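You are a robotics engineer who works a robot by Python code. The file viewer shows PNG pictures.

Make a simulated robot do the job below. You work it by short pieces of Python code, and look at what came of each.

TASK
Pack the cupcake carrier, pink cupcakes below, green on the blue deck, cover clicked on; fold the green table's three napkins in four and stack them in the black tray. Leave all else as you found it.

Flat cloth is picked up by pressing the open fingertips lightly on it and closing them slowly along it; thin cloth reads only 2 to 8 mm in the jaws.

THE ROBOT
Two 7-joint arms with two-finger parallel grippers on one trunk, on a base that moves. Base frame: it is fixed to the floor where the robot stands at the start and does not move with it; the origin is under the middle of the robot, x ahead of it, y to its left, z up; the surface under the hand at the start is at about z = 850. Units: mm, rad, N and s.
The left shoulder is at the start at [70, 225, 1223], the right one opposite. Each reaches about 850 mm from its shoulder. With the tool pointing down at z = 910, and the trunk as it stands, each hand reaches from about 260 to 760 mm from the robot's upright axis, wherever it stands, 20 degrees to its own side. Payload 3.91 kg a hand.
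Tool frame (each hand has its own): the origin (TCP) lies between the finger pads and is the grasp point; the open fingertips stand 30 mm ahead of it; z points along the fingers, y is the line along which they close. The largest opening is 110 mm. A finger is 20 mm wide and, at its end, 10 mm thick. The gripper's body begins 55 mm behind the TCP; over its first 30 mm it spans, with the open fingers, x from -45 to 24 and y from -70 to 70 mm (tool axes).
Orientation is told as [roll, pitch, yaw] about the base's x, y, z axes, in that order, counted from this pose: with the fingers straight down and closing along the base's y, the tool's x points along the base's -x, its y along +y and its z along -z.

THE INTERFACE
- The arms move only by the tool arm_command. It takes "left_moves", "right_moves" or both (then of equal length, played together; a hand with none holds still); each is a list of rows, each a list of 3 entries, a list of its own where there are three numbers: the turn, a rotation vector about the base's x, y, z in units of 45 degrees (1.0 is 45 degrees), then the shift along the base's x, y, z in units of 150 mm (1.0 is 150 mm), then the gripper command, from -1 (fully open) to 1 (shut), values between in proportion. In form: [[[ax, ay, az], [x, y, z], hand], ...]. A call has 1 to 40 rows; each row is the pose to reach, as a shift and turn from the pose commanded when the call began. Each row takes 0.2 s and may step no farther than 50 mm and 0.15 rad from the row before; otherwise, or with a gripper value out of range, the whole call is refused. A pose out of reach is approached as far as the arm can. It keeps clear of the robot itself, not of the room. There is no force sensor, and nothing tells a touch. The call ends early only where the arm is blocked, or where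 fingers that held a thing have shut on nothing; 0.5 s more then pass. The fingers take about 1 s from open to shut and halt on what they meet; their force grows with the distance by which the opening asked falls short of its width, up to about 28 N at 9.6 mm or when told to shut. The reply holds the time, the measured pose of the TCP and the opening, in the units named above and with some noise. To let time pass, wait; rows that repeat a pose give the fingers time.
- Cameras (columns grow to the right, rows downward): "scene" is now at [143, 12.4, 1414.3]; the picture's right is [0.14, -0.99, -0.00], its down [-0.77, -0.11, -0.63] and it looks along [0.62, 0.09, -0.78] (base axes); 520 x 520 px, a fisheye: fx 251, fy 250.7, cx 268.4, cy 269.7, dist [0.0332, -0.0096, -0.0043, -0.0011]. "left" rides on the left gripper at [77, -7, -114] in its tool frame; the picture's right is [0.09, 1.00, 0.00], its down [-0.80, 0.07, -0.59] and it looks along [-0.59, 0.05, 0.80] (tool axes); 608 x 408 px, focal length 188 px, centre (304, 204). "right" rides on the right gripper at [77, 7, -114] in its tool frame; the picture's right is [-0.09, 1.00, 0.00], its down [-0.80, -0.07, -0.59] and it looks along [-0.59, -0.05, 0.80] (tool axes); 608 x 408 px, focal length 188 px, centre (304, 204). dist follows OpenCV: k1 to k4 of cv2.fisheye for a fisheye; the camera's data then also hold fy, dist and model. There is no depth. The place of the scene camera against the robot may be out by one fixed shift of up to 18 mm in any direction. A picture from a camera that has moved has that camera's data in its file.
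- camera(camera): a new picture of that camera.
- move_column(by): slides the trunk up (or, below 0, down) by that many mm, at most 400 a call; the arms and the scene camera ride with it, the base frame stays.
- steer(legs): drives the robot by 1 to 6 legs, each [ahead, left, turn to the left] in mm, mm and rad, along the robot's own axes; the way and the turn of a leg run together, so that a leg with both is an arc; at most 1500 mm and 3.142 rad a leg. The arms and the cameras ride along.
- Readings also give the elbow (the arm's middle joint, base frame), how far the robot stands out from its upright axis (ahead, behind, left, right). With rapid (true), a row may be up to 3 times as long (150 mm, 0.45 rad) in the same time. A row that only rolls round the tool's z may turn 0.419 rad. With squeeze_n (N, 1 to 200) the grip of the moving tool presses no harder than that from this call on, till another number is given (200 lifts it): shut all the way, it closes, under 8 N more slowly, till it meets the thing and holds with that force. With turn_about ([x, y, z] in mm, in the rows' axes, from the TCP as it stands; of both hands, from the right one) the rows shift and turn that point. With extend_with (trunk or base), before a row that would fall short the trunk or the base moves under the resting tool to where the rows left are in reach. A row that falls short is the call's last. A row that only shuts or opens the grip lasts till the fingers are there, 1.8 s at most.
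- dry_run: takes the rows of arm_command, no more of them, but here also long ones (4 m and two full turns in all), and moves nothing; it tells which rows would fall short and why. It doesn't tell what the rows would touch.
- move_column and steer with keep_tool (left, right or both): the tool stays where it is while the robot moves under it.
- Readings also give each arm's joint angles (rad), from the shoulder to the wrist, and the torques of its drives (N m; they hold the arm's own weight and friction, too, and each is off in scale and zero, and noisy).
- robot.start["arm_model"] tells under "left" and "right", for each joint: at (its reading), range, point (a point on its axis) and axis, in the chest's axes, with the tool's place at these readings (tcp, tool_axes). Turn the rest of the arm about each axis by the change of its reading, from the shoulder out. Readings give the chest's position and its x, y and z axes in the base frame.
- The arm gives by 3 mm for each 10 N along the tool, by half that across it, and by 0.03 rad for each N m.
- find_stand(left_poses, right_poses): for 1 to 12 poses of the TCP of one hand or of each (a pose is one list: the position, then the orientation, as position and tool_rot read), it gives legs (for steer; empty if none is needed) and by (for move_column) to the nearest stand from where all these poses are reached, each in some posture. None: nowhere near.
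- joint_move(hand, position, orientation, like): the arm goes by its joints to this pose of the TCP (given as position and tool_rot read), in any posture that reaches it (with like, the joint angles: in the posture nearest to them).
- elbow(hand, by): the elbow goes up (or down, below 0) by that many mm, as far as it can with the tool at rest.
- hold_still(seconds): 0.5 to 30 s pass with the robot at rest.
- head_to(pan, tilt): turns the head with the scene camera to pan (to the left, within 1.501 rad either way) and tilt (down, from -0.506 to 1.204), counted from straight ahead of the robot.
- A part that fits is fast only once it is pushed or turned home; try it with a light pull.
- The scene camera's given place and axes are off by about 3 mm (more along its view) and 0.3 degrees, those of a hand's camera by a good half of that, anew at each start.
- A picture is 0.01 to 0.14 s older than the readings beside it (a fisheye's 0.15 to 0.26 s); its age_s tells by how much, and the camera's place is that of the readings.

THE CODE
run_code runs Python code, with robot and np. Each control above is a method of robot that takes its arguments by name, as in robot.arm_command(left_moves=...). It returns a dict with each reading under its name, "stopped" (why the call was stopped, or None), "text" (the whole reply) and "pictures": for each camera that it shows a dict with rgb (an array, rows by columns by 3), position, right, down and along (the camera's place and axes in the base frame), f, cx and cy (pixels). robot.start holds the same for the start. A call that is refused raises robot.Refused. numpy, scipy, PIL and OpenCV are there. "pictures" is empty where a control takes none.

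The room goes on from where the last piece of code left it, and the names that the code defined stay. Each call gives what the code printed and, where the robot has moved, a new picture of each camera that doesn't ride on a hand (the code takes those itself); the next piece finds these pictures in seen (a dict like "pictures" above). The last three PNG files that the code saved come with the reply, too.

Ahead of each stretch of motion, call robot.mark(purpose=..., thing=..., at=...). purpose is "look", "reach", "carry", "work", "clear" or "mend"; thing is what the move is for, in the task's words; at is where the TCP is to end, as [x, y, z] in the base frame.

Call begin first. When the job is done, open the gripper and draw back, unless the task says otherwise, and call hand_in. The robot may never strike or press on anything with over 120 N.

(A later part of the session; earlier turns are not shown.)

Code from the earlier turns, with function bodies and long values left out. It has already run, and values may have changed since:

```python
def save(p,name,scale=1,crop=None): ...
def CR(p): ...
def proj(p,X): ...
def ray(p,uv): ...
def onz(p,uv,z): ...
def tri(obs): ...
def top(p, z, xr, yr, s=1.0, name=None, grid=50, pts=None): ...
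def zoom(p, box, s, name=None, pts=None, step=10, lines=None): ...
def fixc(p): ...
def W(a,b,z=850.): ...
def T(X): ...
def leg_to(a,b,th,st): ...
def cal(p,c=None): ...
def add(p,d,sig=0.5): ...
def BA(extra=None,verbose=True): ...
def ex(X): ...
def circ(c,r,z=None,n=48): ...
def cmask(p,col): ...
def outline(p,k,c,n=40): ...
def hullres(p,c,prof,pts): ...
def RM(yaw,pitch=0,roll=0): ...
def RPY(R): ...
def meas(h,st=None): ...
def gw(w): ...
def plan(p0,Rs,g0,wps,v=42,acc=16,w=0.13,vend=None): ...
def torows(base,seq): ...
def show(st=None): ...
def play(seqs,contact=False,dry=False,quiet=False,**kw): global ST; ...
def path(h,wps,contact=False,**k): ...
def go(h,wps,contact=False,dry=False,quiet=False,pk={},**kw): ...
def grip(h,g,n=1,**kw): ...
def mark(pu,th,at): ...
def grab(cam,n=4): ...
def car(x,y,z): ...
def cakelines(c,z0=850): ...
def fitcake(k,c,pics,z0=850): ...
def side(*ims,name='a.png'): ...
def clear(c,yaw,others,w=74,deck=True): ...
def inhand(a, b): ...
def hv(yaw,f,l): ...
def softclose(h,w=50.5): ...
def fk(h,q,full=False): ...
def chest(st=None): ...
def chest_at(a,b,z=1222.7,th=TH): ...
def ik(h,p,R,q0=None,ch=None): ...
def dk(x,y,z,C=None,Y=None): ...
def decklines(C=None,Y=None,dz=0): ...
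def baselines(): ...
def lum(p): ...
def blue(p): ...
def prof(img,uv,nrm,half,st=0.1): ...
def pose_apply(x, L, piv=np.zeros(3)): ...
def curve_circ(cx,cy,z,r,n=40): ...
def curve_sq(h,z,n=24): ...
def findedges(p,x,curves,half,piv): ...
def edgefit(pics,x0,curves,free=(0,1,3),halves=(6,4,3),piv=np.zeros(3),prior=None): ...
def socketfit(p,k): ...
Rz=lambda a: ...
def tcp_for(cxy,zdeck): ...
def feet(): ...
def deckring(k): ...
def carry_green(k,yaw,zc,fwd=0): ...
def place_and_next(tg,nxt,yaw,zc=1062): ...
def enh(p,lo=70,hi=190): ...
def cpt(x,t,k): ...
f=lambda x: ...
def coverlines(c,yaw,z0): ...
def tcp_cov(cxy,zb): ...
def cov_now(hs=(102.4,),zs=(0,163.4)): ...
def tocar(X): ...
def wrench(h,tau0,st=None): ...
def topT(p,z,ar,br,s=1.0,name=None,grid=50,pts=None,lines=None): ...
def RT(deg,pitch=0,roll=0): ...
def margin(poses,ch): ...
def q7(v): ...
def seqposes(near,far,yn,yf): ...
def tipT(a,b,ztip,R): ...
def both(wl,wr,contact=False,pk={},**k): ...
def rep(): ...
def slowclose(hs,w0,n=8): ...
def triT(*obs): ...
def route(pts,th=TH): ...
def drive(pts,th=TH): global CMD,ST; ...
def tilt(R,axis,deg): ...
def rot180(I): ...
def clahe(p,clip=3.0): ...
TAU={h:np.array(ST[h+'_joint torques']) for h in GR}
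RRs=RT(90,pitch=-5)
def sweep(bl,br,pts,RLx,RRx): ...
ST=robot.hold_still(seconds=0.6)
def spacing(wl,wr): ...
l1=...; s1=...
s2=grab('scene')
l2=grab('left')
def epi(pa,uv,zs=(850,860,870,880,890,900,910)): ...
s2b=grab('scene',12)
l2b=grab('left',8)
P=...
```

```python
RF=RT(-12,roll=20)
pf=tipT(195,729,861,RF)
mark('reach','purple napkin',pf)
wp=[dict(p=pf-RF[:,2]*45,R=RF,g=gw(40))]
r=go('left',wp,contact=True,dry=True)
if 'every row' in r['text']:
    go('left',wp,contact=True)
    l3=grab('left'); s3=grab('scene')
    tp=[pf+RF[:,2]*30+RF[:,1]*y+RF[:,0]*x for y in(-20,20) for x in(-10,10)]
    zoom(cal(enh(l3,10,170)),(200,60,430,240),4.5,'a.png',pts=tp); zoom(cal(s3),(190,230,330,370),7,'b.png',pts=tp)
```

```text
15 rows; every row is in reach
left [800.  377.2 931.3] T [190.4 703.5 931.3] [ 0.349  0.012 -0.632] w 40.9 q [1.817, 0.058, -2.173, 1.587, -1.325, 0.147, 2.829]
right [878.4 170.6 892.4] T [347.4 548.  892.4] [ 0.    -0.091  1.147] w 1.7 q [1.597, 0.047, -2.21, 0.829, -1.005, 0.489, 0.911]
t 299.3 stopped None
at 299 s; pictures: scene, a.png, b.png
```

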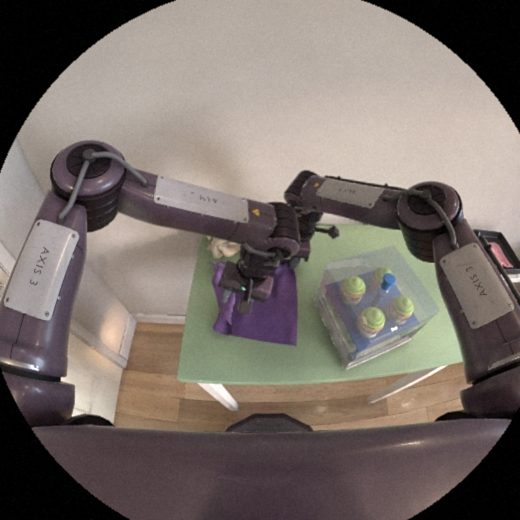

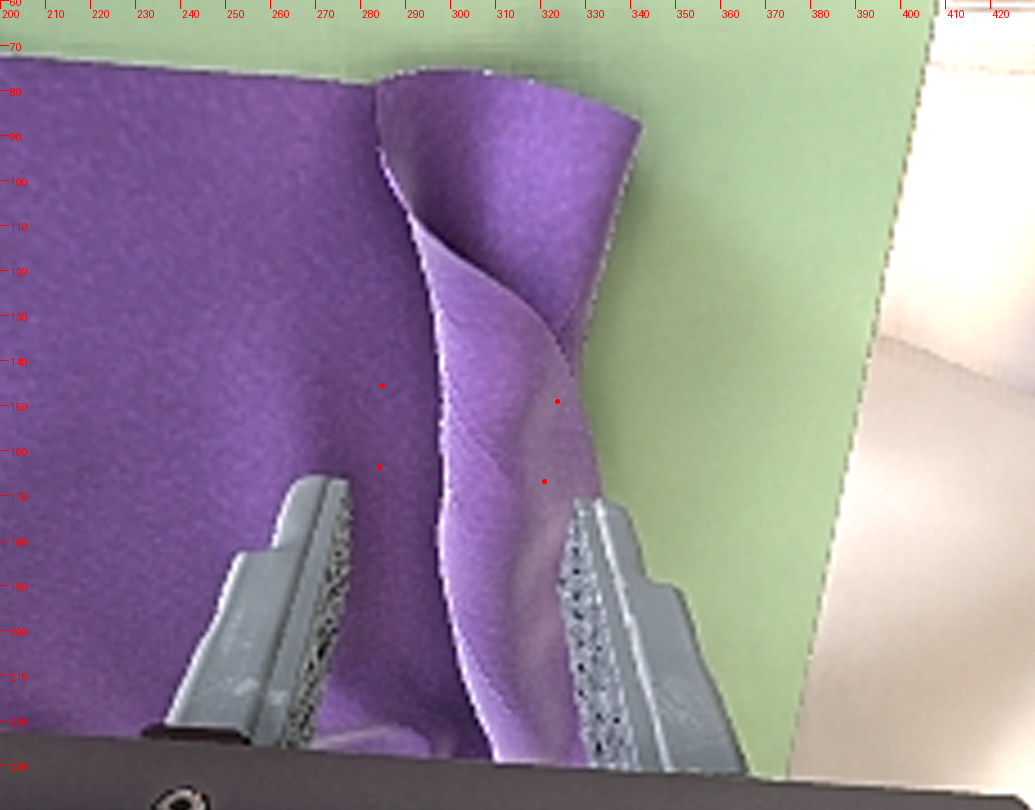

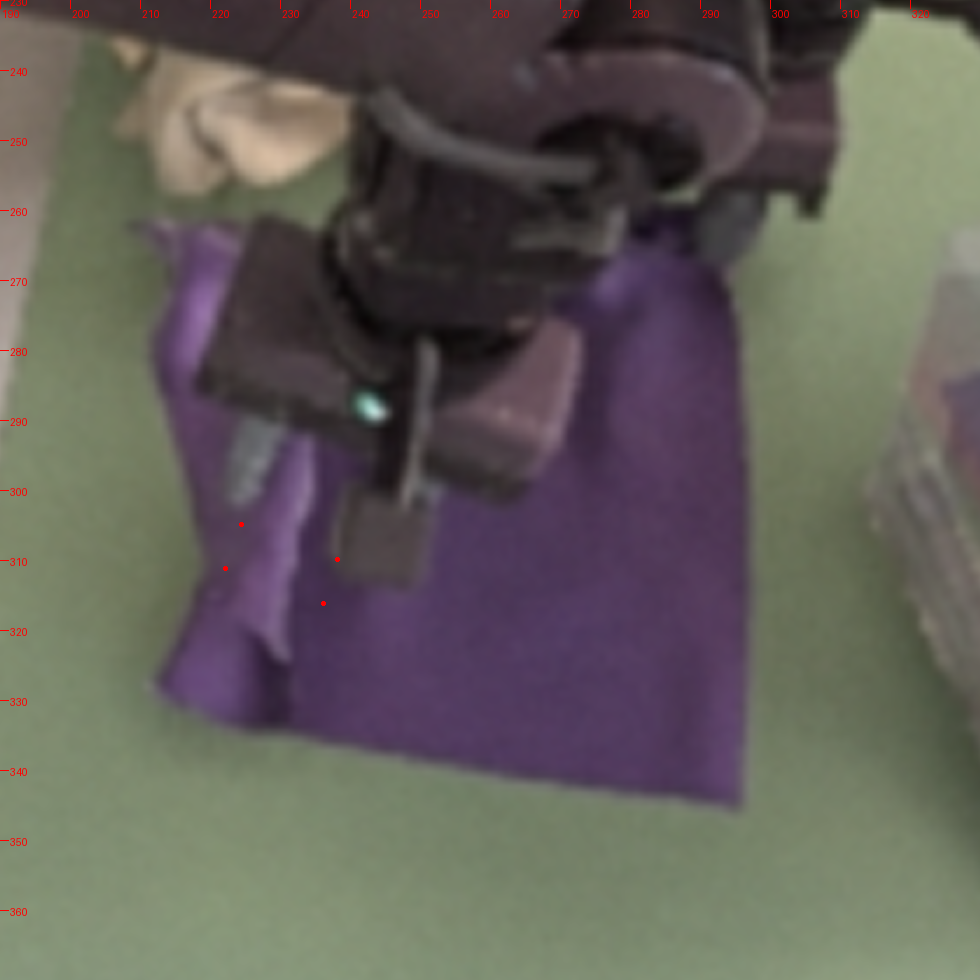

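```python
l3b=grab('left',10)
P=epi(l2,(272,166))+epi(l2,(288,150))+epi(l1,(82,216))+epi(l1,(72,195))+epi(l2,(265,130))
zoom(cal(enh(l3b,30,190)),(265,60,355,150),11,'a.png',pts=P,step=5)
zoom(cal(enh(l3b,30,190)),(265,60,355,150),11,'b.png',step=5)
print(triT((l3,(292,108)),(l2,(272,166))),triT((l3,(342,87)),(l2,(265,130))),triT((l3,(284,93)),(l1,(82,216))),triT((l3,(284,80)),(l1,(82,216))))
for z in(852,860,870): print(z,[T(onz(cal(l3),uv,z)).round(0)[:2] for uv in[(284,80),(284,93),(292,108),(305,76),(200,72)]])
```

```text
(array([146., 722., 866.]), [0.4, 0.2]) (array([137., 772., 862.]), [0.9, 0.5]) (array([130., 722., 865.]), [7.6, 7.7]) (array([123., 721., 863.]), [3.2, 3.2])
852 [array([126., 722.]), array([136., 720.]), array([149., 726.]), array([126., 741.]), array([112., 660.])]
860 [array([125., 720.]), array([134., 718.]), array([147., 724.]), array([125., 738.]), array([112., 660.])]
870 [array([124., 718.]), array([133., 716.]), array([145., 721.]), array([124., 735.]), array([112., 661.])]
at 299 s; pictures: a.png, b.png
```

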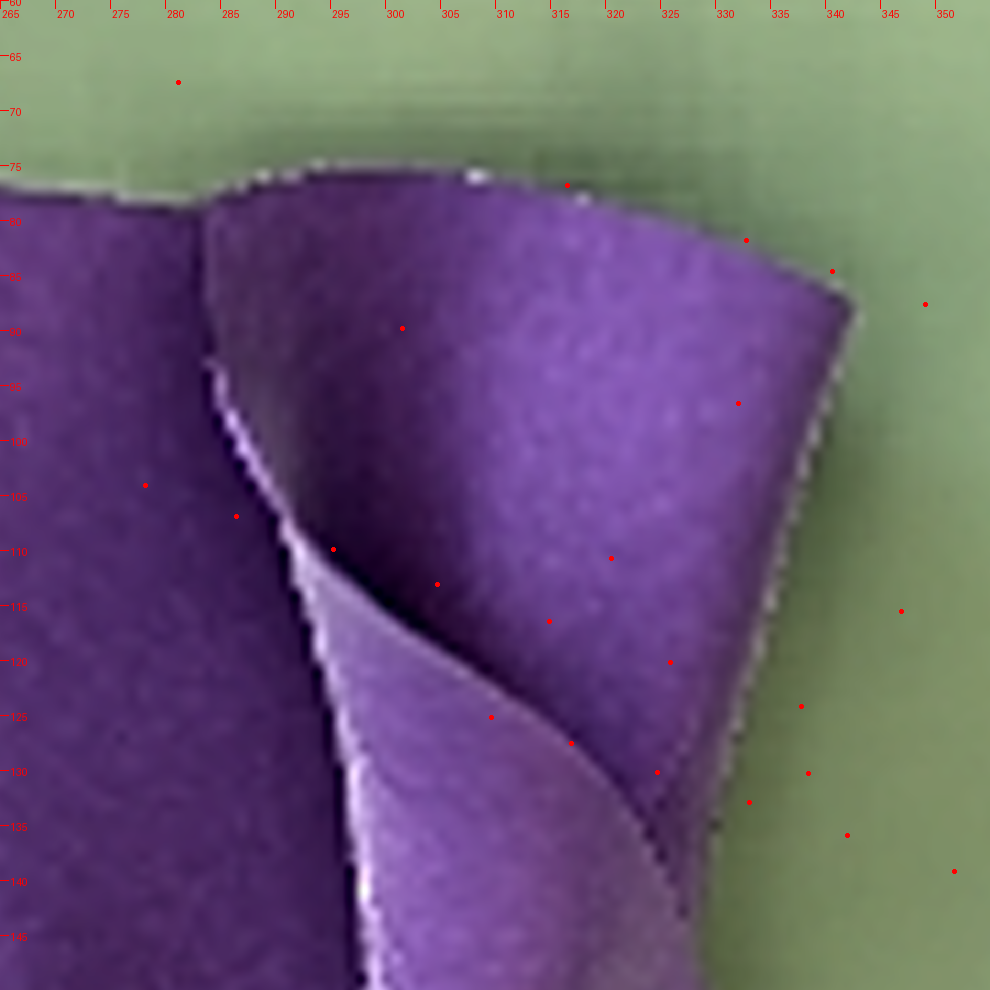

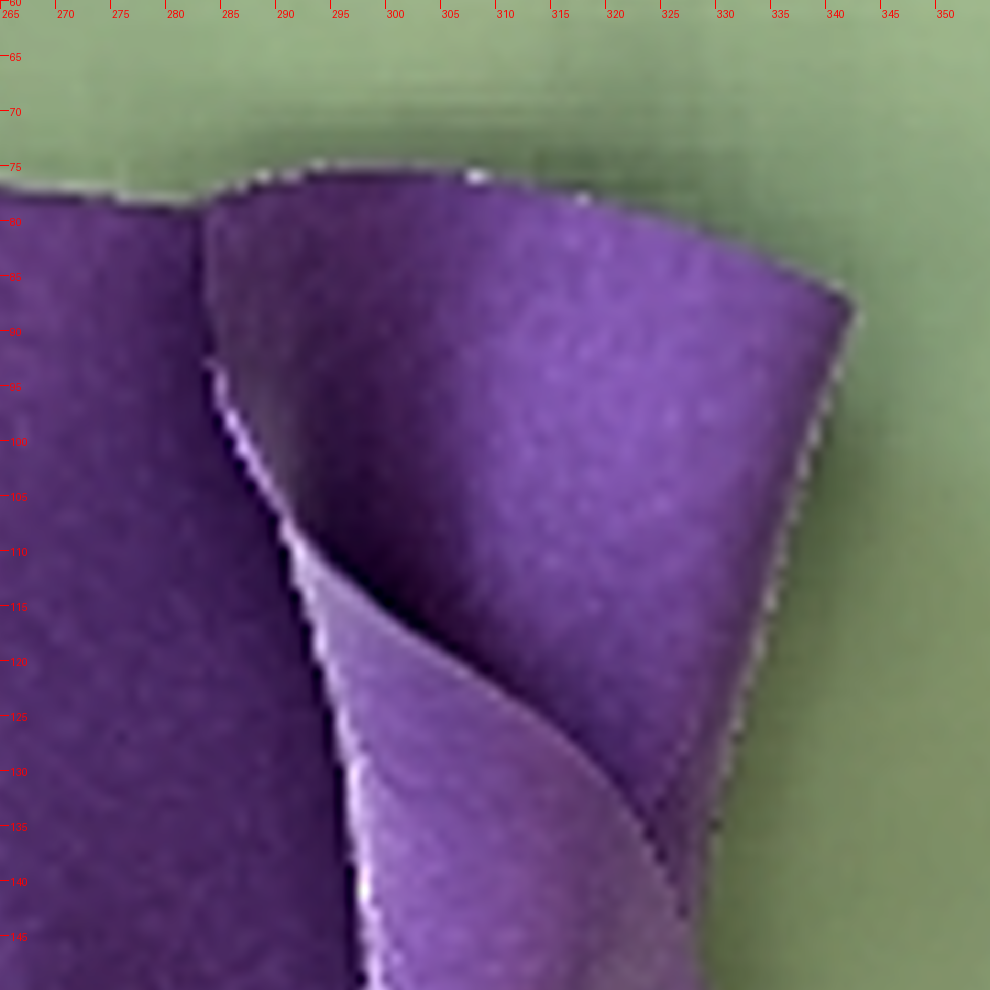

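```python
RF=RT(-3,roll=5)
pf=tipT(134,726,856,RF)
mark('reach','purple napkin',pf)
wp=[dict(p=tipT(134,724,890,RF),R=RF,g=gw(32),r=20),dict(p=pf,R=RF,g=gw(32),v=14)]
r=go('left',wp,contact=True,dry=True)
if 'every row' in r['text']:
    go('left',wp,contact=True)
    l4=grab('left')
    zoom(cal(enh(l4,10,170)),(230,110,380,240),7,'a.png')
```

```text
8 rows; every row is in reach
left [756.8 419.4 886.3] T [133.6 724.  886.3] [ 0.089  0.009 -0.478] w 31.7 q [1.679, 0.403, -2.08, 1.859, -1.183, -0.045, 2.951]
right [878.8 170.9 892.9] T [347.7 548.5 892.9] [ 0.    -0.091  1.147] w 1.7 q [1.609, 0.052, -2.206, 0.841, -1.012, 0.489, 0.913]
t 301.4 stopped None
at 301 s; pictures: scene, a.png
```

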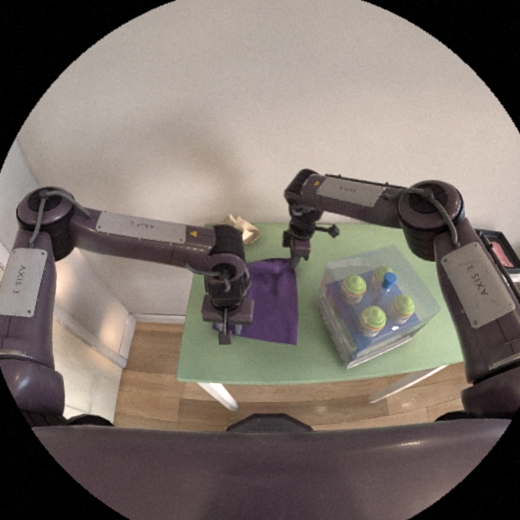

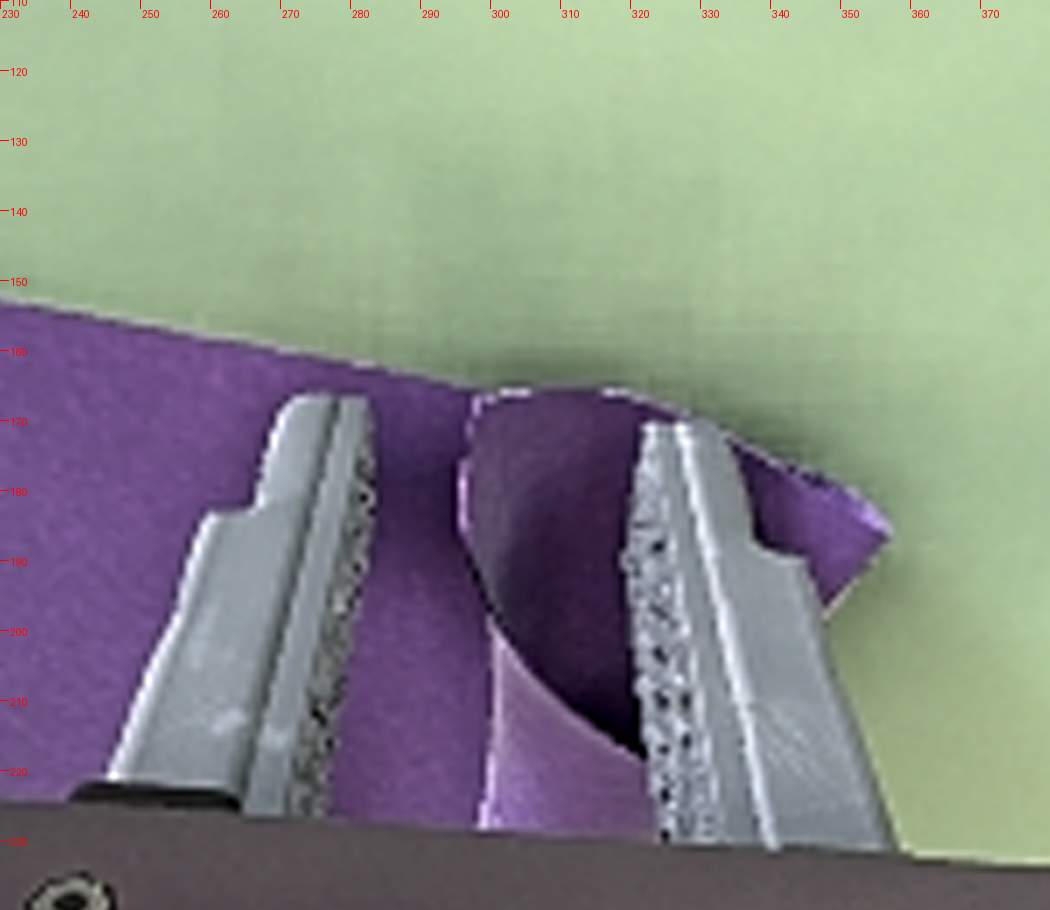

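```python
mark('work','purple napkin',pf)
slowclose(['left'],32,5)
print(ST['left_gripper_width'])
RF2=RT(-8,roll=-10)
go('left',[dict(p=tipT(122,748,905,RF2),R=RF2,v=22)],contact=True)
l5=grab('left'); s5=grab('scene')
zoom(cal(enh(l5,10,170)),(130,60,450,240),3.2,'a.png',step=20); zoom(cal(s5),(190,230,330,370),7,'b.png')
```

```text
1.7
left [759.5 450.4 934.2] T [123.2 753.3 934.2] [-0.174  0.014 -0.571] w 1.7 q [1.761, 0.775, -2.033, 2.056, -1.065, 0.056, 2.681]
right [878.7 171.3 892.2] T [347.4 548.8 892.2] [ 0.    -0.091  1.147] w 1.7 q [1.607, 0.049, -2.206, 0.838, -1.012, 0.49, 0.911]
t 305.4 stopped None
at 305 s; pictures: scene, a.png, b.png
```

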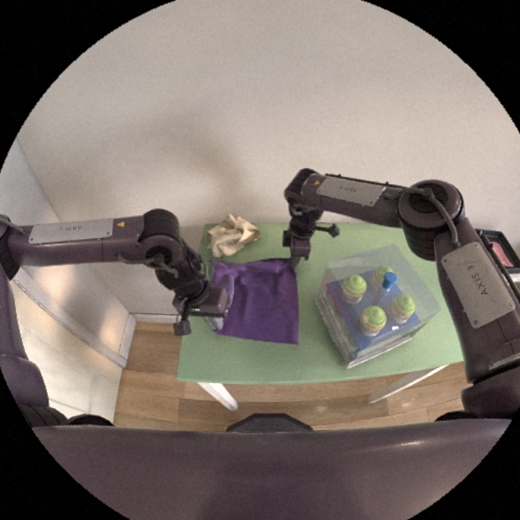

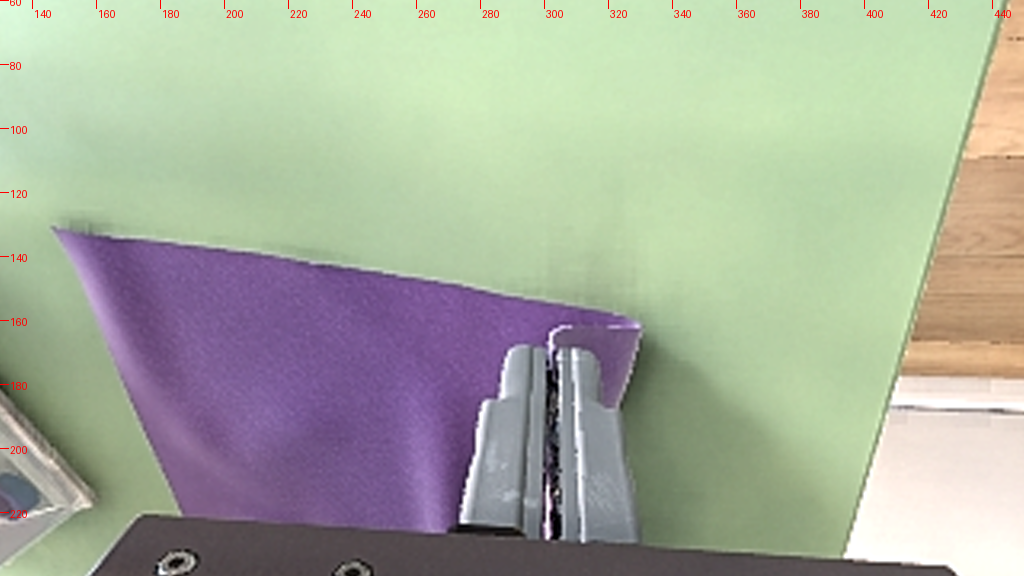

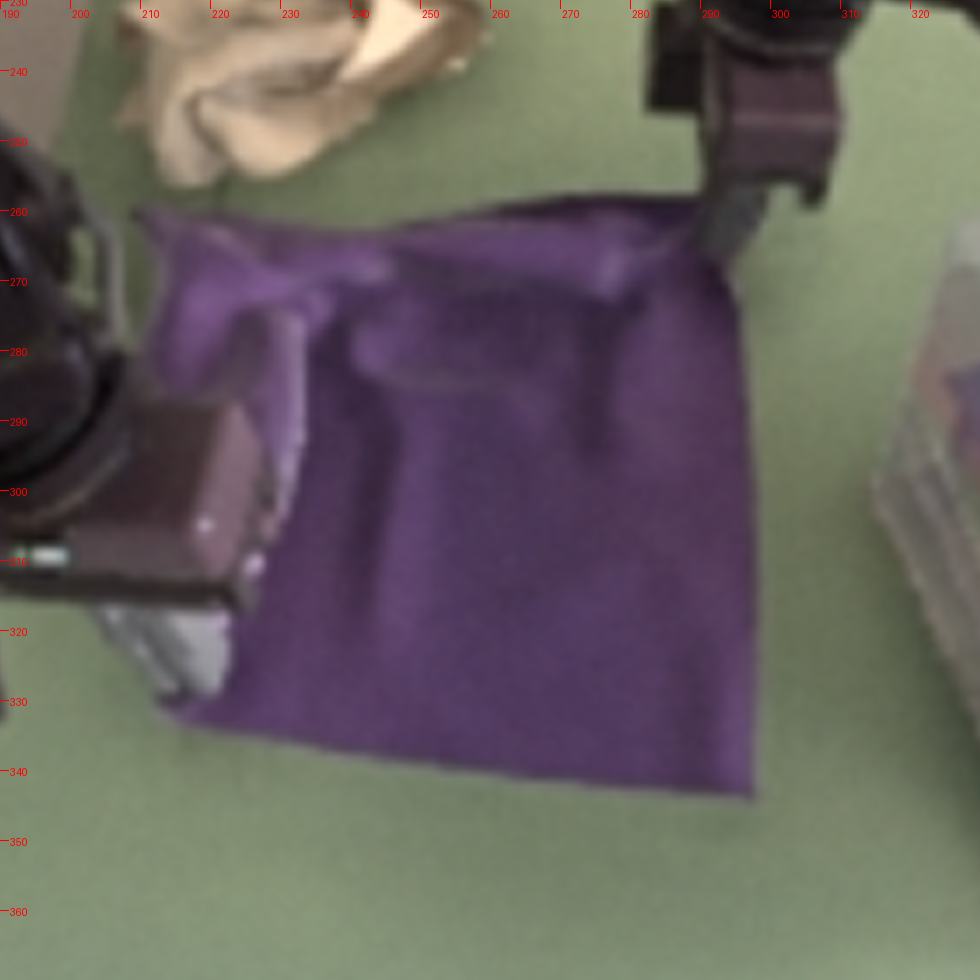

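```python
RF3=RT(-10,roll=-25)
mark('work','purple napkin',tipT(96,806,863,RF3))
TAU['left']=np.array(ST['left_joint torques']); TAU['right']=np.array(ST['right_joint torques'])
go('left',[dict(p=tipT(104,790,898,RF3),R=RF3,v=20,r=25),dict(p=tipT(96,806,863,RF3),R=RF3,v=14)],contact=True)
rep()
l6=grab('left'); s6=grab('scene'); r6=grab('right')
zoom(cal(enh(l6,10,170)),(60,60,450,300),2.6,'a.png',step=20); topT(s6,852,(0,460),(460,880),2,'b.png'); save(r6,'c.png',1.6)
```

```text
left [763.9 520.1 890.3] T [ 98.3 818.6 890.3] [-0.435  0.007 -0.604] w 1.7 q [1.655, 1.14, -2.138, 2.04, -0.845, 0.159, 2.244]
right [878.7 171.6 892.4] T [347.3 549.1 892.4] [ 0.    -0.089  1.147] w 1.7 q [1.607, 0.049, -2.208, 0.836, -1.012, 0.492, 0.911]
t 308.4 stopped None
left tip [ 95.9 806.2 863.1] cmd [ 96. 806. 863.] w 1.7 F [-3.  -1.7 -2.7] [-0.435  0.007 -0.604]
right tip [347.3 551.7 862.5] cmd [346. 553. 862.] w 1.7 F [ 1.   0.2 -0.7] [ 0.    -0.089  1.147]
at 308 s; pictures: scene, a.png, b.png, c.png
```

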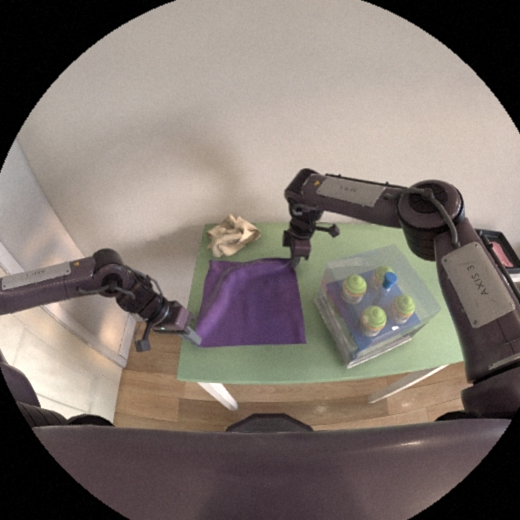

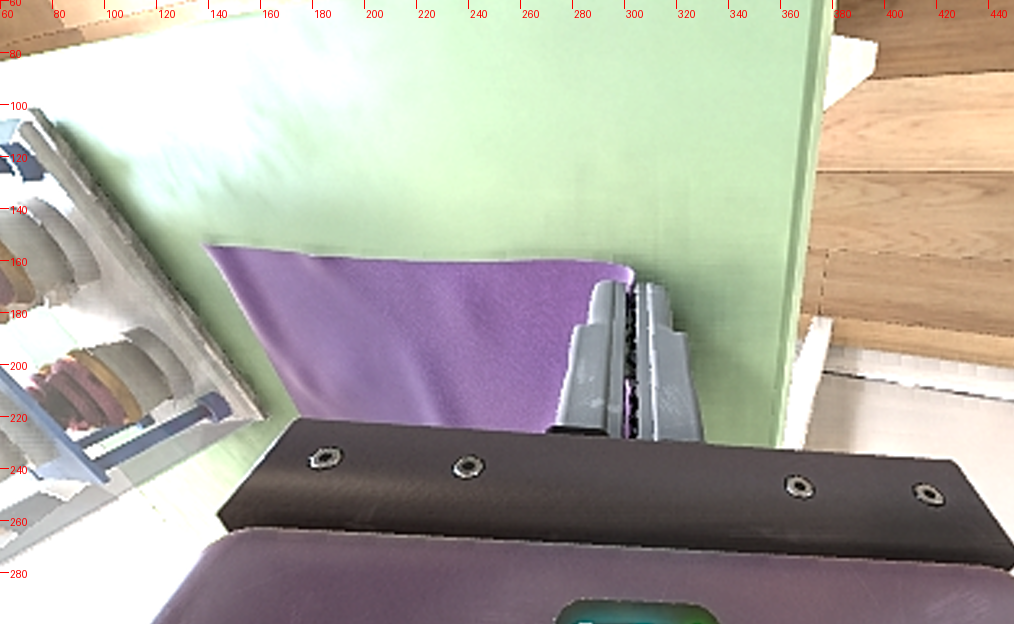

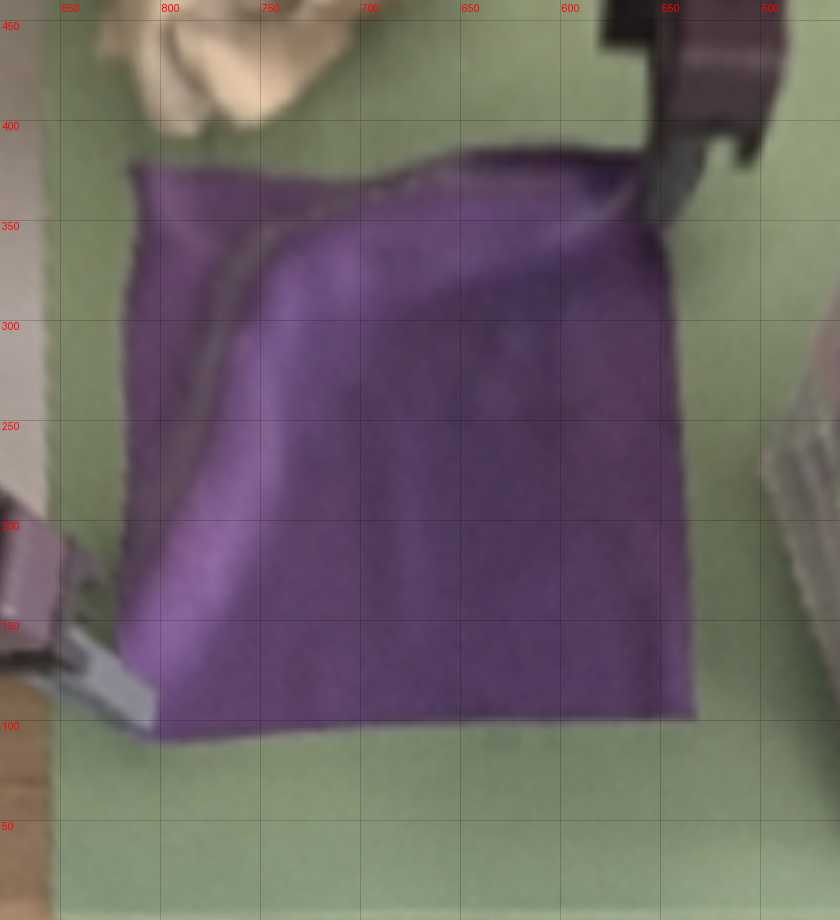

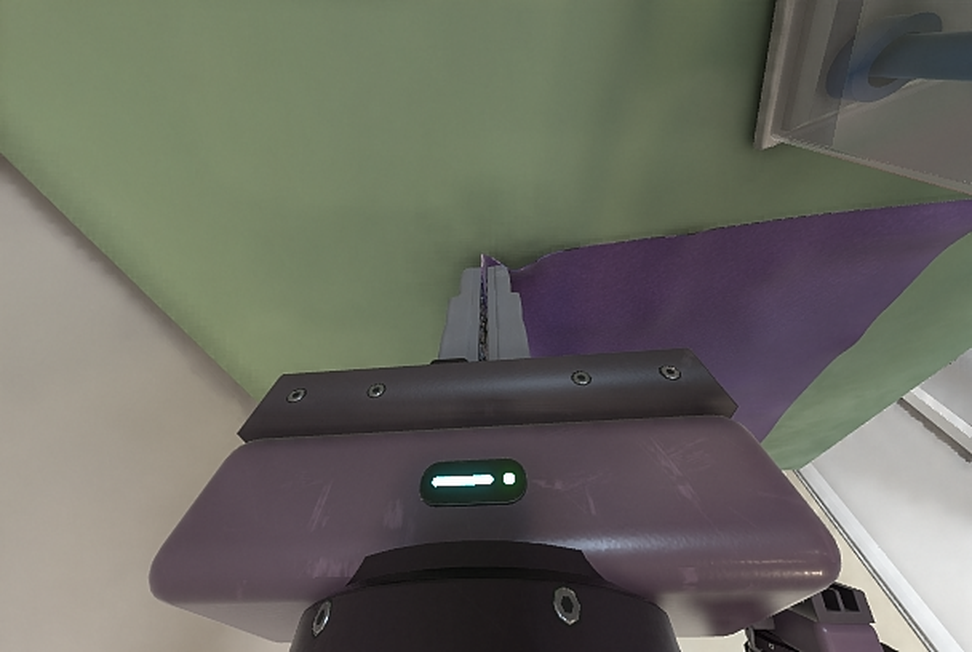

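```python
RR=RT(90,pitch=10); RL=RT(-90)
mark('clear','purple napkin',tipT(346,553,900,RRs))
both([dict(g=gw(28))],[dict(g=gw(32))],contact=True,quiet=True)
mark('reach','purple napkin',tipT(235,585,950,RR))
wl=[dict(p=tipT(98,828,912,RF3),R=RF3,v=24,r=30),dict(p=tipT(235,775,950,RL),R=RL,g=gw(54))]
wr=[dict(p=tipT(349,553,935,RRs),R=RRs,v=24,r=30),dict(p=tipT(235,585,950,RR),R=RR,g=gw(54))]
both(wl,wr,contact=True)
l7=grab('left'); s7=grab('scene'); r7=grab('right')
topT(s7,852,(0,460),(460,880),2,'a.png'); side(topT(enh(l7,10,170),852,(40,420),(600,880),2),topT(enh(r7,10,170),852,(40,420),(480,760),2),name='b.png')
```

```text
left [870.9 423.1 979.3] T [235.9 774.7 979.3] [ 0.     0.009 -1.995] w 54.8 q [1.967, 0.487, -2.189, 1.674, -1.121, 0.295, 1.155]
right [794.2 253.5 980.2] T [236.4 588.5 980.2] [0.002 0.171 1.147] w 53.8 q [1.895, 0.028, -2.119, 1.386, -1.274, 0.37, 1.292]
t 313.2 stopped None
at 313 s; pictures: scene, a.png, b.png
```

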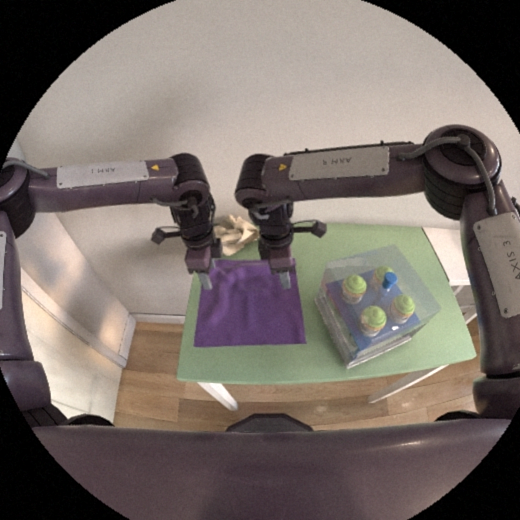

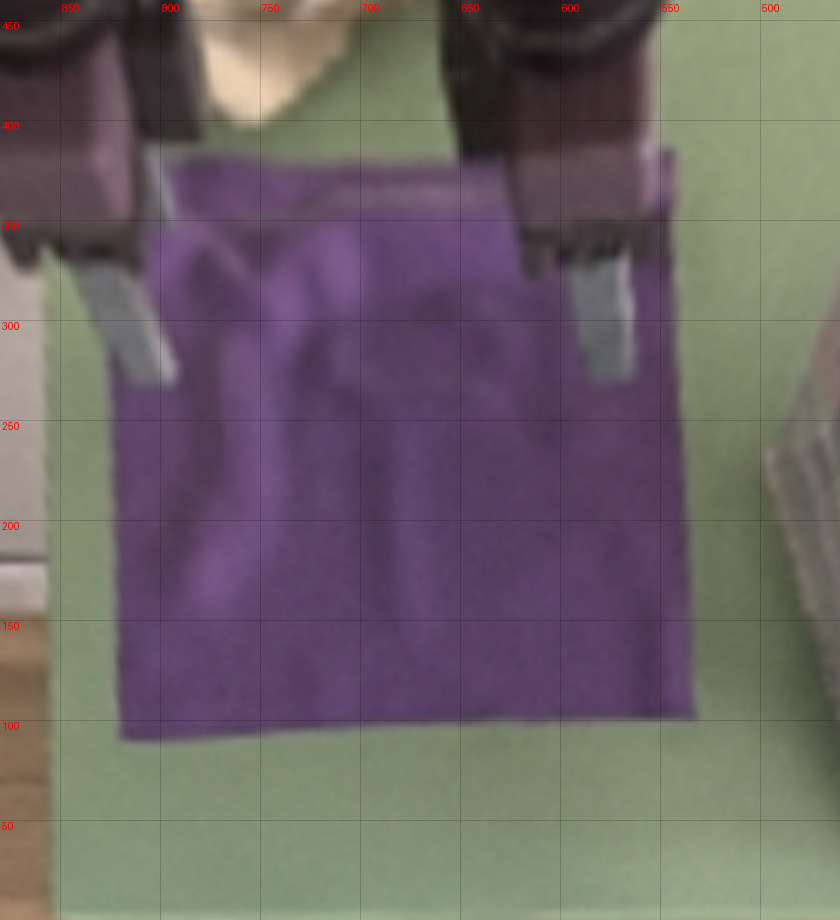

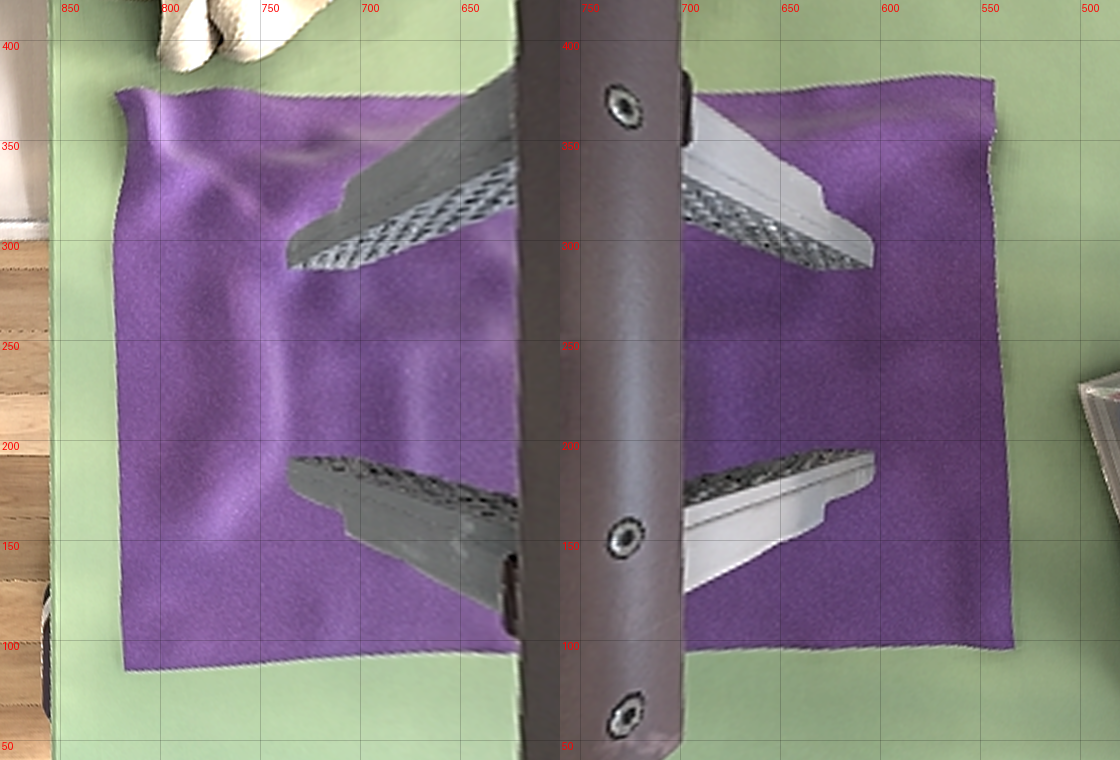

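```python
RL=RT(-88); RR=RT(92,pitch=10)
mark('reach','purple napkin',tipT(238,590,851,RR))
both([dict(p=tipT(232,770,872,RL),R=RL,r=10),dict(p=tipT(232,770,849.5,RL),v=8)],[dict(p=tipT(238,590,873,RR),R=RR,r=10),dict(p=tipT(238,590,851,RR),v=8)],contact=True,quiet=True)
rep()
mark('work','purple napkin',tipT(238,590,1000,RR))
slowclose(['left','right'],54,8)
print(ST['left_gripper_width'],ST['right_gripper_width'])
if min(ST['left_gripper_width'],ST['right_gripper_width'])>1.0:
    both([dict(p=tipT(236,772,995,RL),v=24)],[dict(p=tipT(242,589,995,RR),v=24)],contact=True)
l8=grab('left'); s8=grab('scene'); r8=grab('right')
zoom(cal(s8),(170,210,340,370),6,'a.png'); side(zoom(enh(l8,10,170),(200,60,420,240),2.6),zoom(enh(r8,10,170),(200,60,420,240),2.6),name='b.png')
```

```text
left tip [232.5 769.2 851. ] cmd [232.  770.  849.5] w 53.5 F [2.5 3.  2. ] [ 0.     0.003 -1.964]
right tip [238.9 588.7 853. ] cmd [238. 590. 851.] w 53.8 F [-1.2  0.9 -8.1] [-0.002  0.175  1.182]
2.0 2.0
left [ 870.3  420.5 1025. ] T [ 236.4  772.1 1025. ] [ 0.     0.01  -1.965] w 2.0 q [2.012, 0.511, -2.094, 1.677, -1.244, 0.342, 1.159]
right [ 801.9  254.7 1025.3] T [ 242.9  592.8 1025.3] [0.    0.171 1.178] w 1.7 q [2.021, 0.002, -2.147, 1.391, -1.267, 0.49, 1.26]
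t 341.3 stopped None
at 342 s; pictures: scene, a.png, b.png
```

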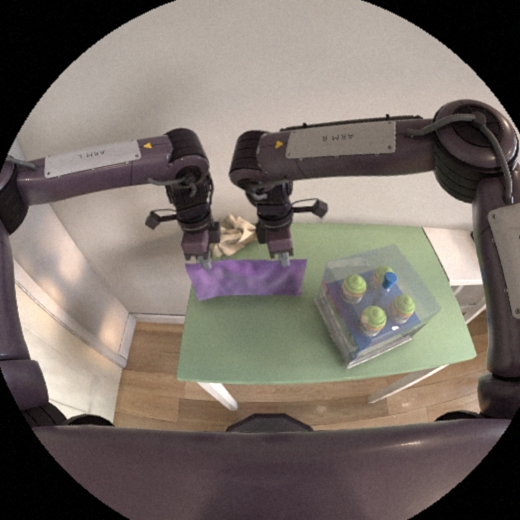

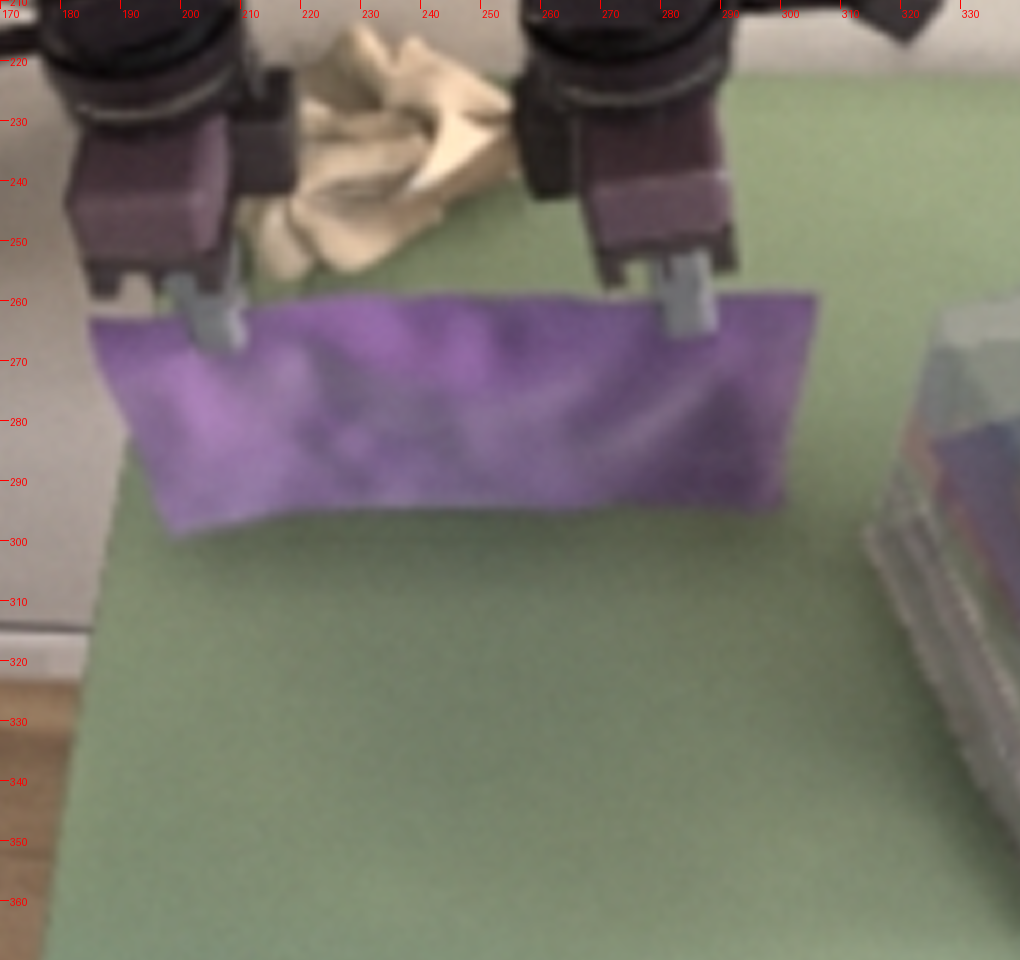

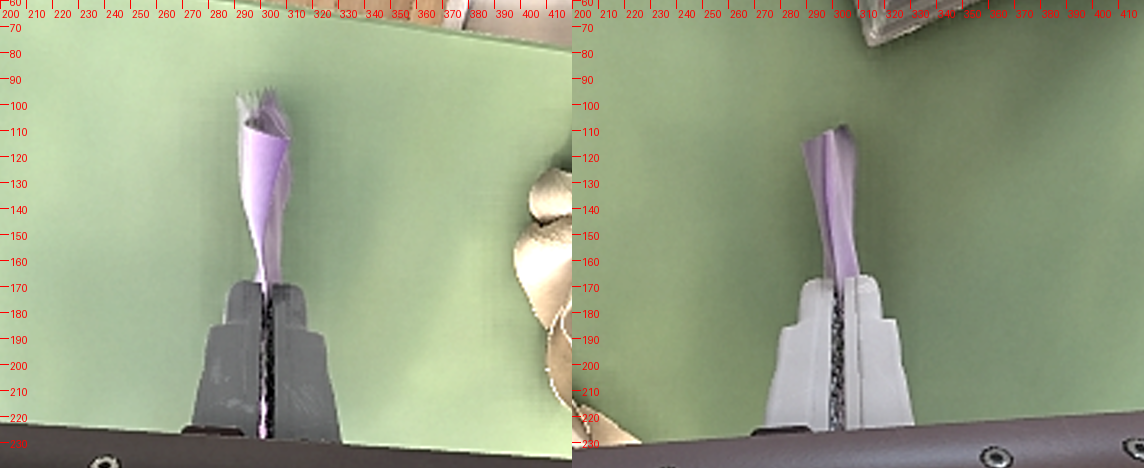

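```python
pts=[(222,970,18,20),(148,897,18,30),(100,859,16,0)]
wl=[dict(p=tipT(a-3,772,z,RL),v=v,r=r) for a,z,v,r in pts]; wr=[dict(p=tipT(a+3,589,z+1,RR),v=v,r=r) for a,z,v,r in pts]
r=both(wl,wr,contact=True,dry=True)
if 'every row' in r['text']:
    mark('work','purple napkin',wr[-1]['p'])
    both(wl,wr,contact=True,quiet=True)
    mark('clear','purple napkin',tipT(100,589,960,RR))
    both([dict(g=gw(36))],[dict(g=gw(36))],contact=True,quiet=True)
    both([dict(p=tipT(94,772,915,RL),v=24)],[dict(p=tipT(100,589,915,RR),v=24)],contact=True)
    l9=grab('left'); s9=grab('scene'); r9=grab('right')
    topT(s9,853,(0,460),(460,880),2,'a.png'); side(topT(enh(l9,10,170),853,(20,300),(660,880),2.5),topT(enh(r9,10,170),853,(20,300),(480,700),2.5),name='b.png')
```

```text
13 rows; every row is in reach
left [741.1 479.  944.8] T [ 94.6 771.7 944.8] [-0.002  0.009 -1.965] w 36.0 q [1.838, 0.7, -2.07, 2.169, -1.197, -0.014, 1.456]
right [672.2 313.4 945.4] T [100.6 592.4 945.4] [0.    0.171 1.178] w 36.0 q [1.881, 0.099, -2.065, 1.89, -1.213, 0.173, 1.688]
t 347.6 stopped None
at 348 s; pictures: scene, a.png, b.png
```

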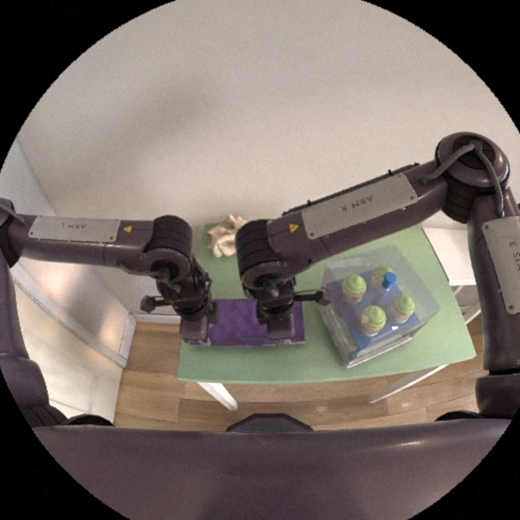

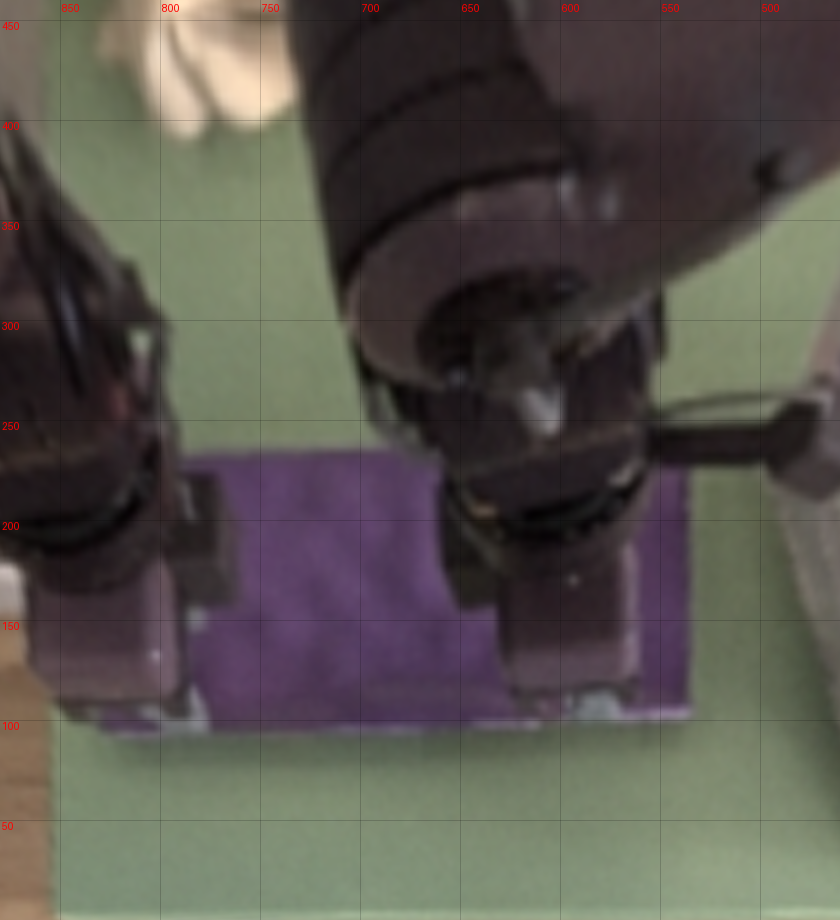

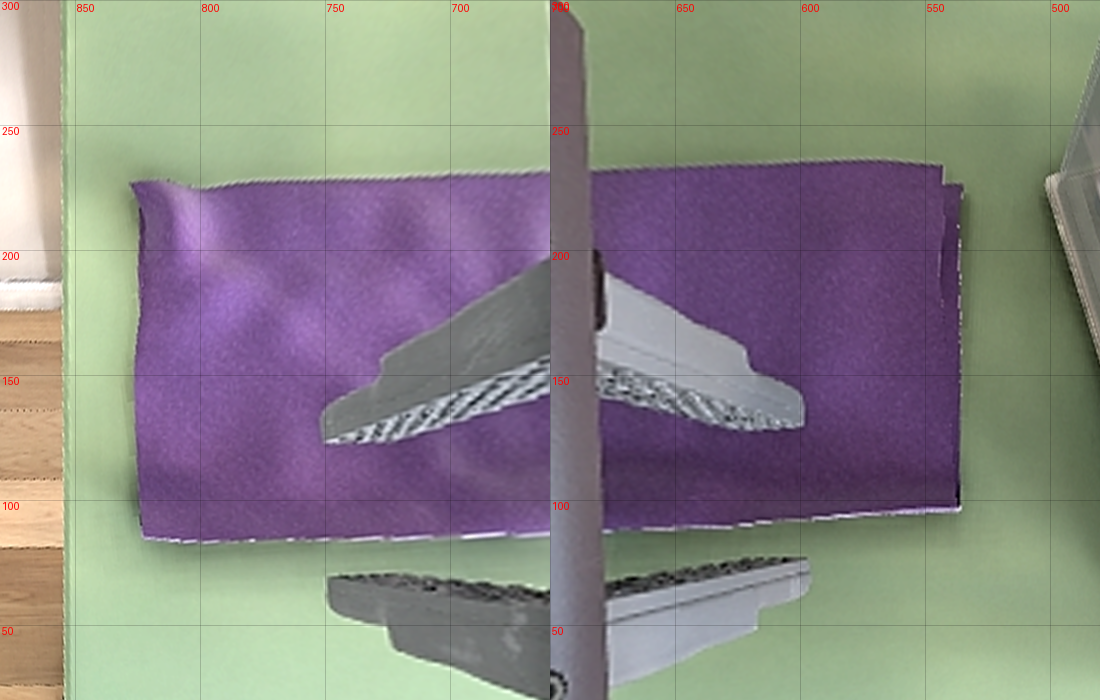

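```python
R2=RT(2)
wl=[dict(p=tipT(110,800,990,RL),R=RL,r=40),dict(p=tipT(190,880,1105,RT(-90)),R=RT(-90),g=gw(40))]
wr=[dict(p=tipT(110,610,935,RT(80,pitch=8)),R=RT(80,pitch=8),r=30,v=26),dict(p=tipT(157,681,895,R2),R=R2,g=gw(54),r=20),dict(p=tipT(157,681,850,R2),v=10)]
r=both(wl,wr,contact=True,dry=True)
if 'every row' in r['text']:
    mark('reach','purple napkin',wr[-1]['p'])
    both(wl,wr,contact=True)
    r10=grab('right'); s10=grab('scene')
    zoom(enh(r10,10,170),(100,60,500,260),2.6,'a.png',step=20)
    rep()
```

```text
21 rows; every row is in reach
left [ 873.5  538.  1135. ] T [ 190.6  880.3 1135. ] [-0.002  0.005 -1.997] w 38.9 q [2.456, 0.787, -2.278, 1.869, -1.391, 0.545, 0.922]
right [760.1 368.6 881.7] T [157.7 679.1 881.7] [ 0.     0.004 -0.391] w 53.8 q [1.557, -0.003, -1.939, 1.438, -1.203, 0.033, 2.979]
t 352.1 stopped None
left tip [ 190.5  880.5 1105. ] cmd [ 190.  880. 1105.] w 38.9 F [ 7.8 -2.2 -1.9] [-0.002  0.005 -1.997]
right tip [157.5 679.1 851.7] cmd [157. 681. 850.] w 53.8 F [-4.9  4.7 -5.5] [ 0.     0.004 -0.391]
at 352 s; pictures: scene, a.png
```

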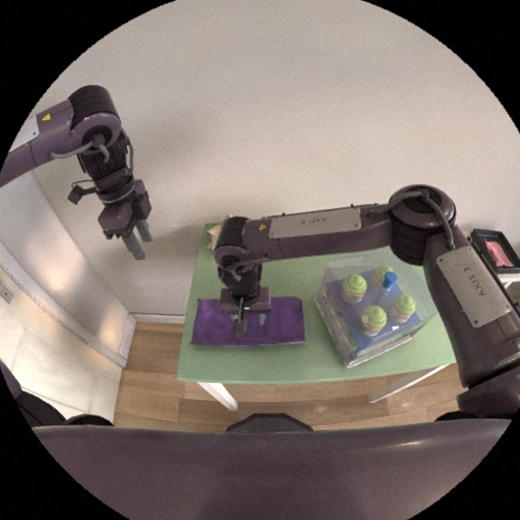

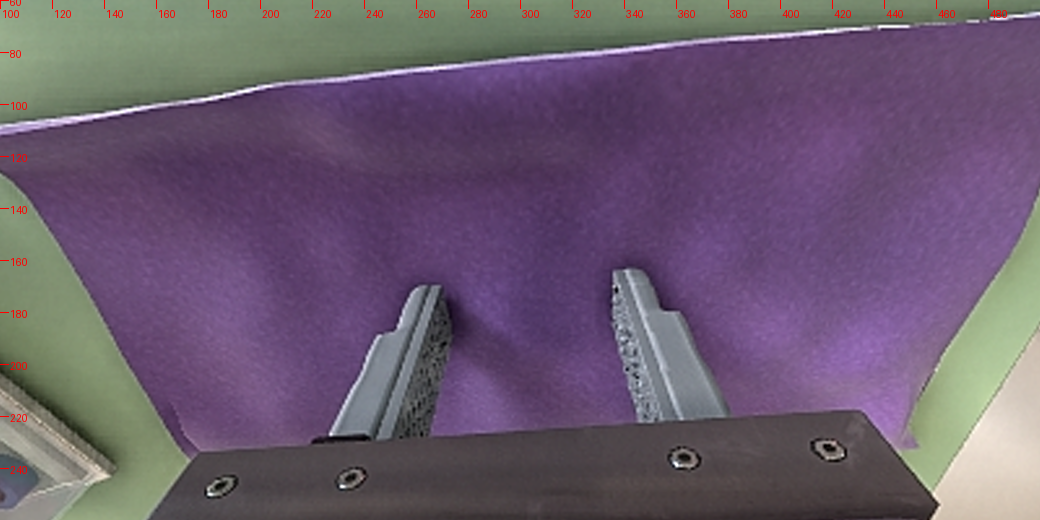

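```python
mark('work','purple napkin',tipT(157,681,1015,R2))
slowclose(['right'],54,8); print(ST['right_gripper_width'])
if ST['right_gripper_width']>1.0:
    go('right',[dict(p=tipT(159,681,1015,R2),v=24)],contact=True)
r11=grab('right'); s11=grab('scene'); l11=grab('left')
side(zoom(enh(r11,10,170),(200,40,420,240),3),zoom(cal(s11),(190,240,300,360),5),name='a.png'); save(l11,'b.png',1.6)
```

```text
8.9
left [ 873.7  537.9 1134.9] T [ 190.8  880.3 1134.9] [-0.002  0.005 -1.997] w 38.9 q [2.454, 0.787, -2.279, 1.871, -1.389, 0.543, 0.922]
right [ 763.4  368.1 1045.7] T [ 160.9  680.  1045.7] [-0.002  0.002 -0.388] w 2.0 q [1.82, 0.058, -1.695, 1.552, -1.468, 0.248, 3.018]
t 363.4 stopped None
at 364 s; pictures: scene, a.png, b.png
```

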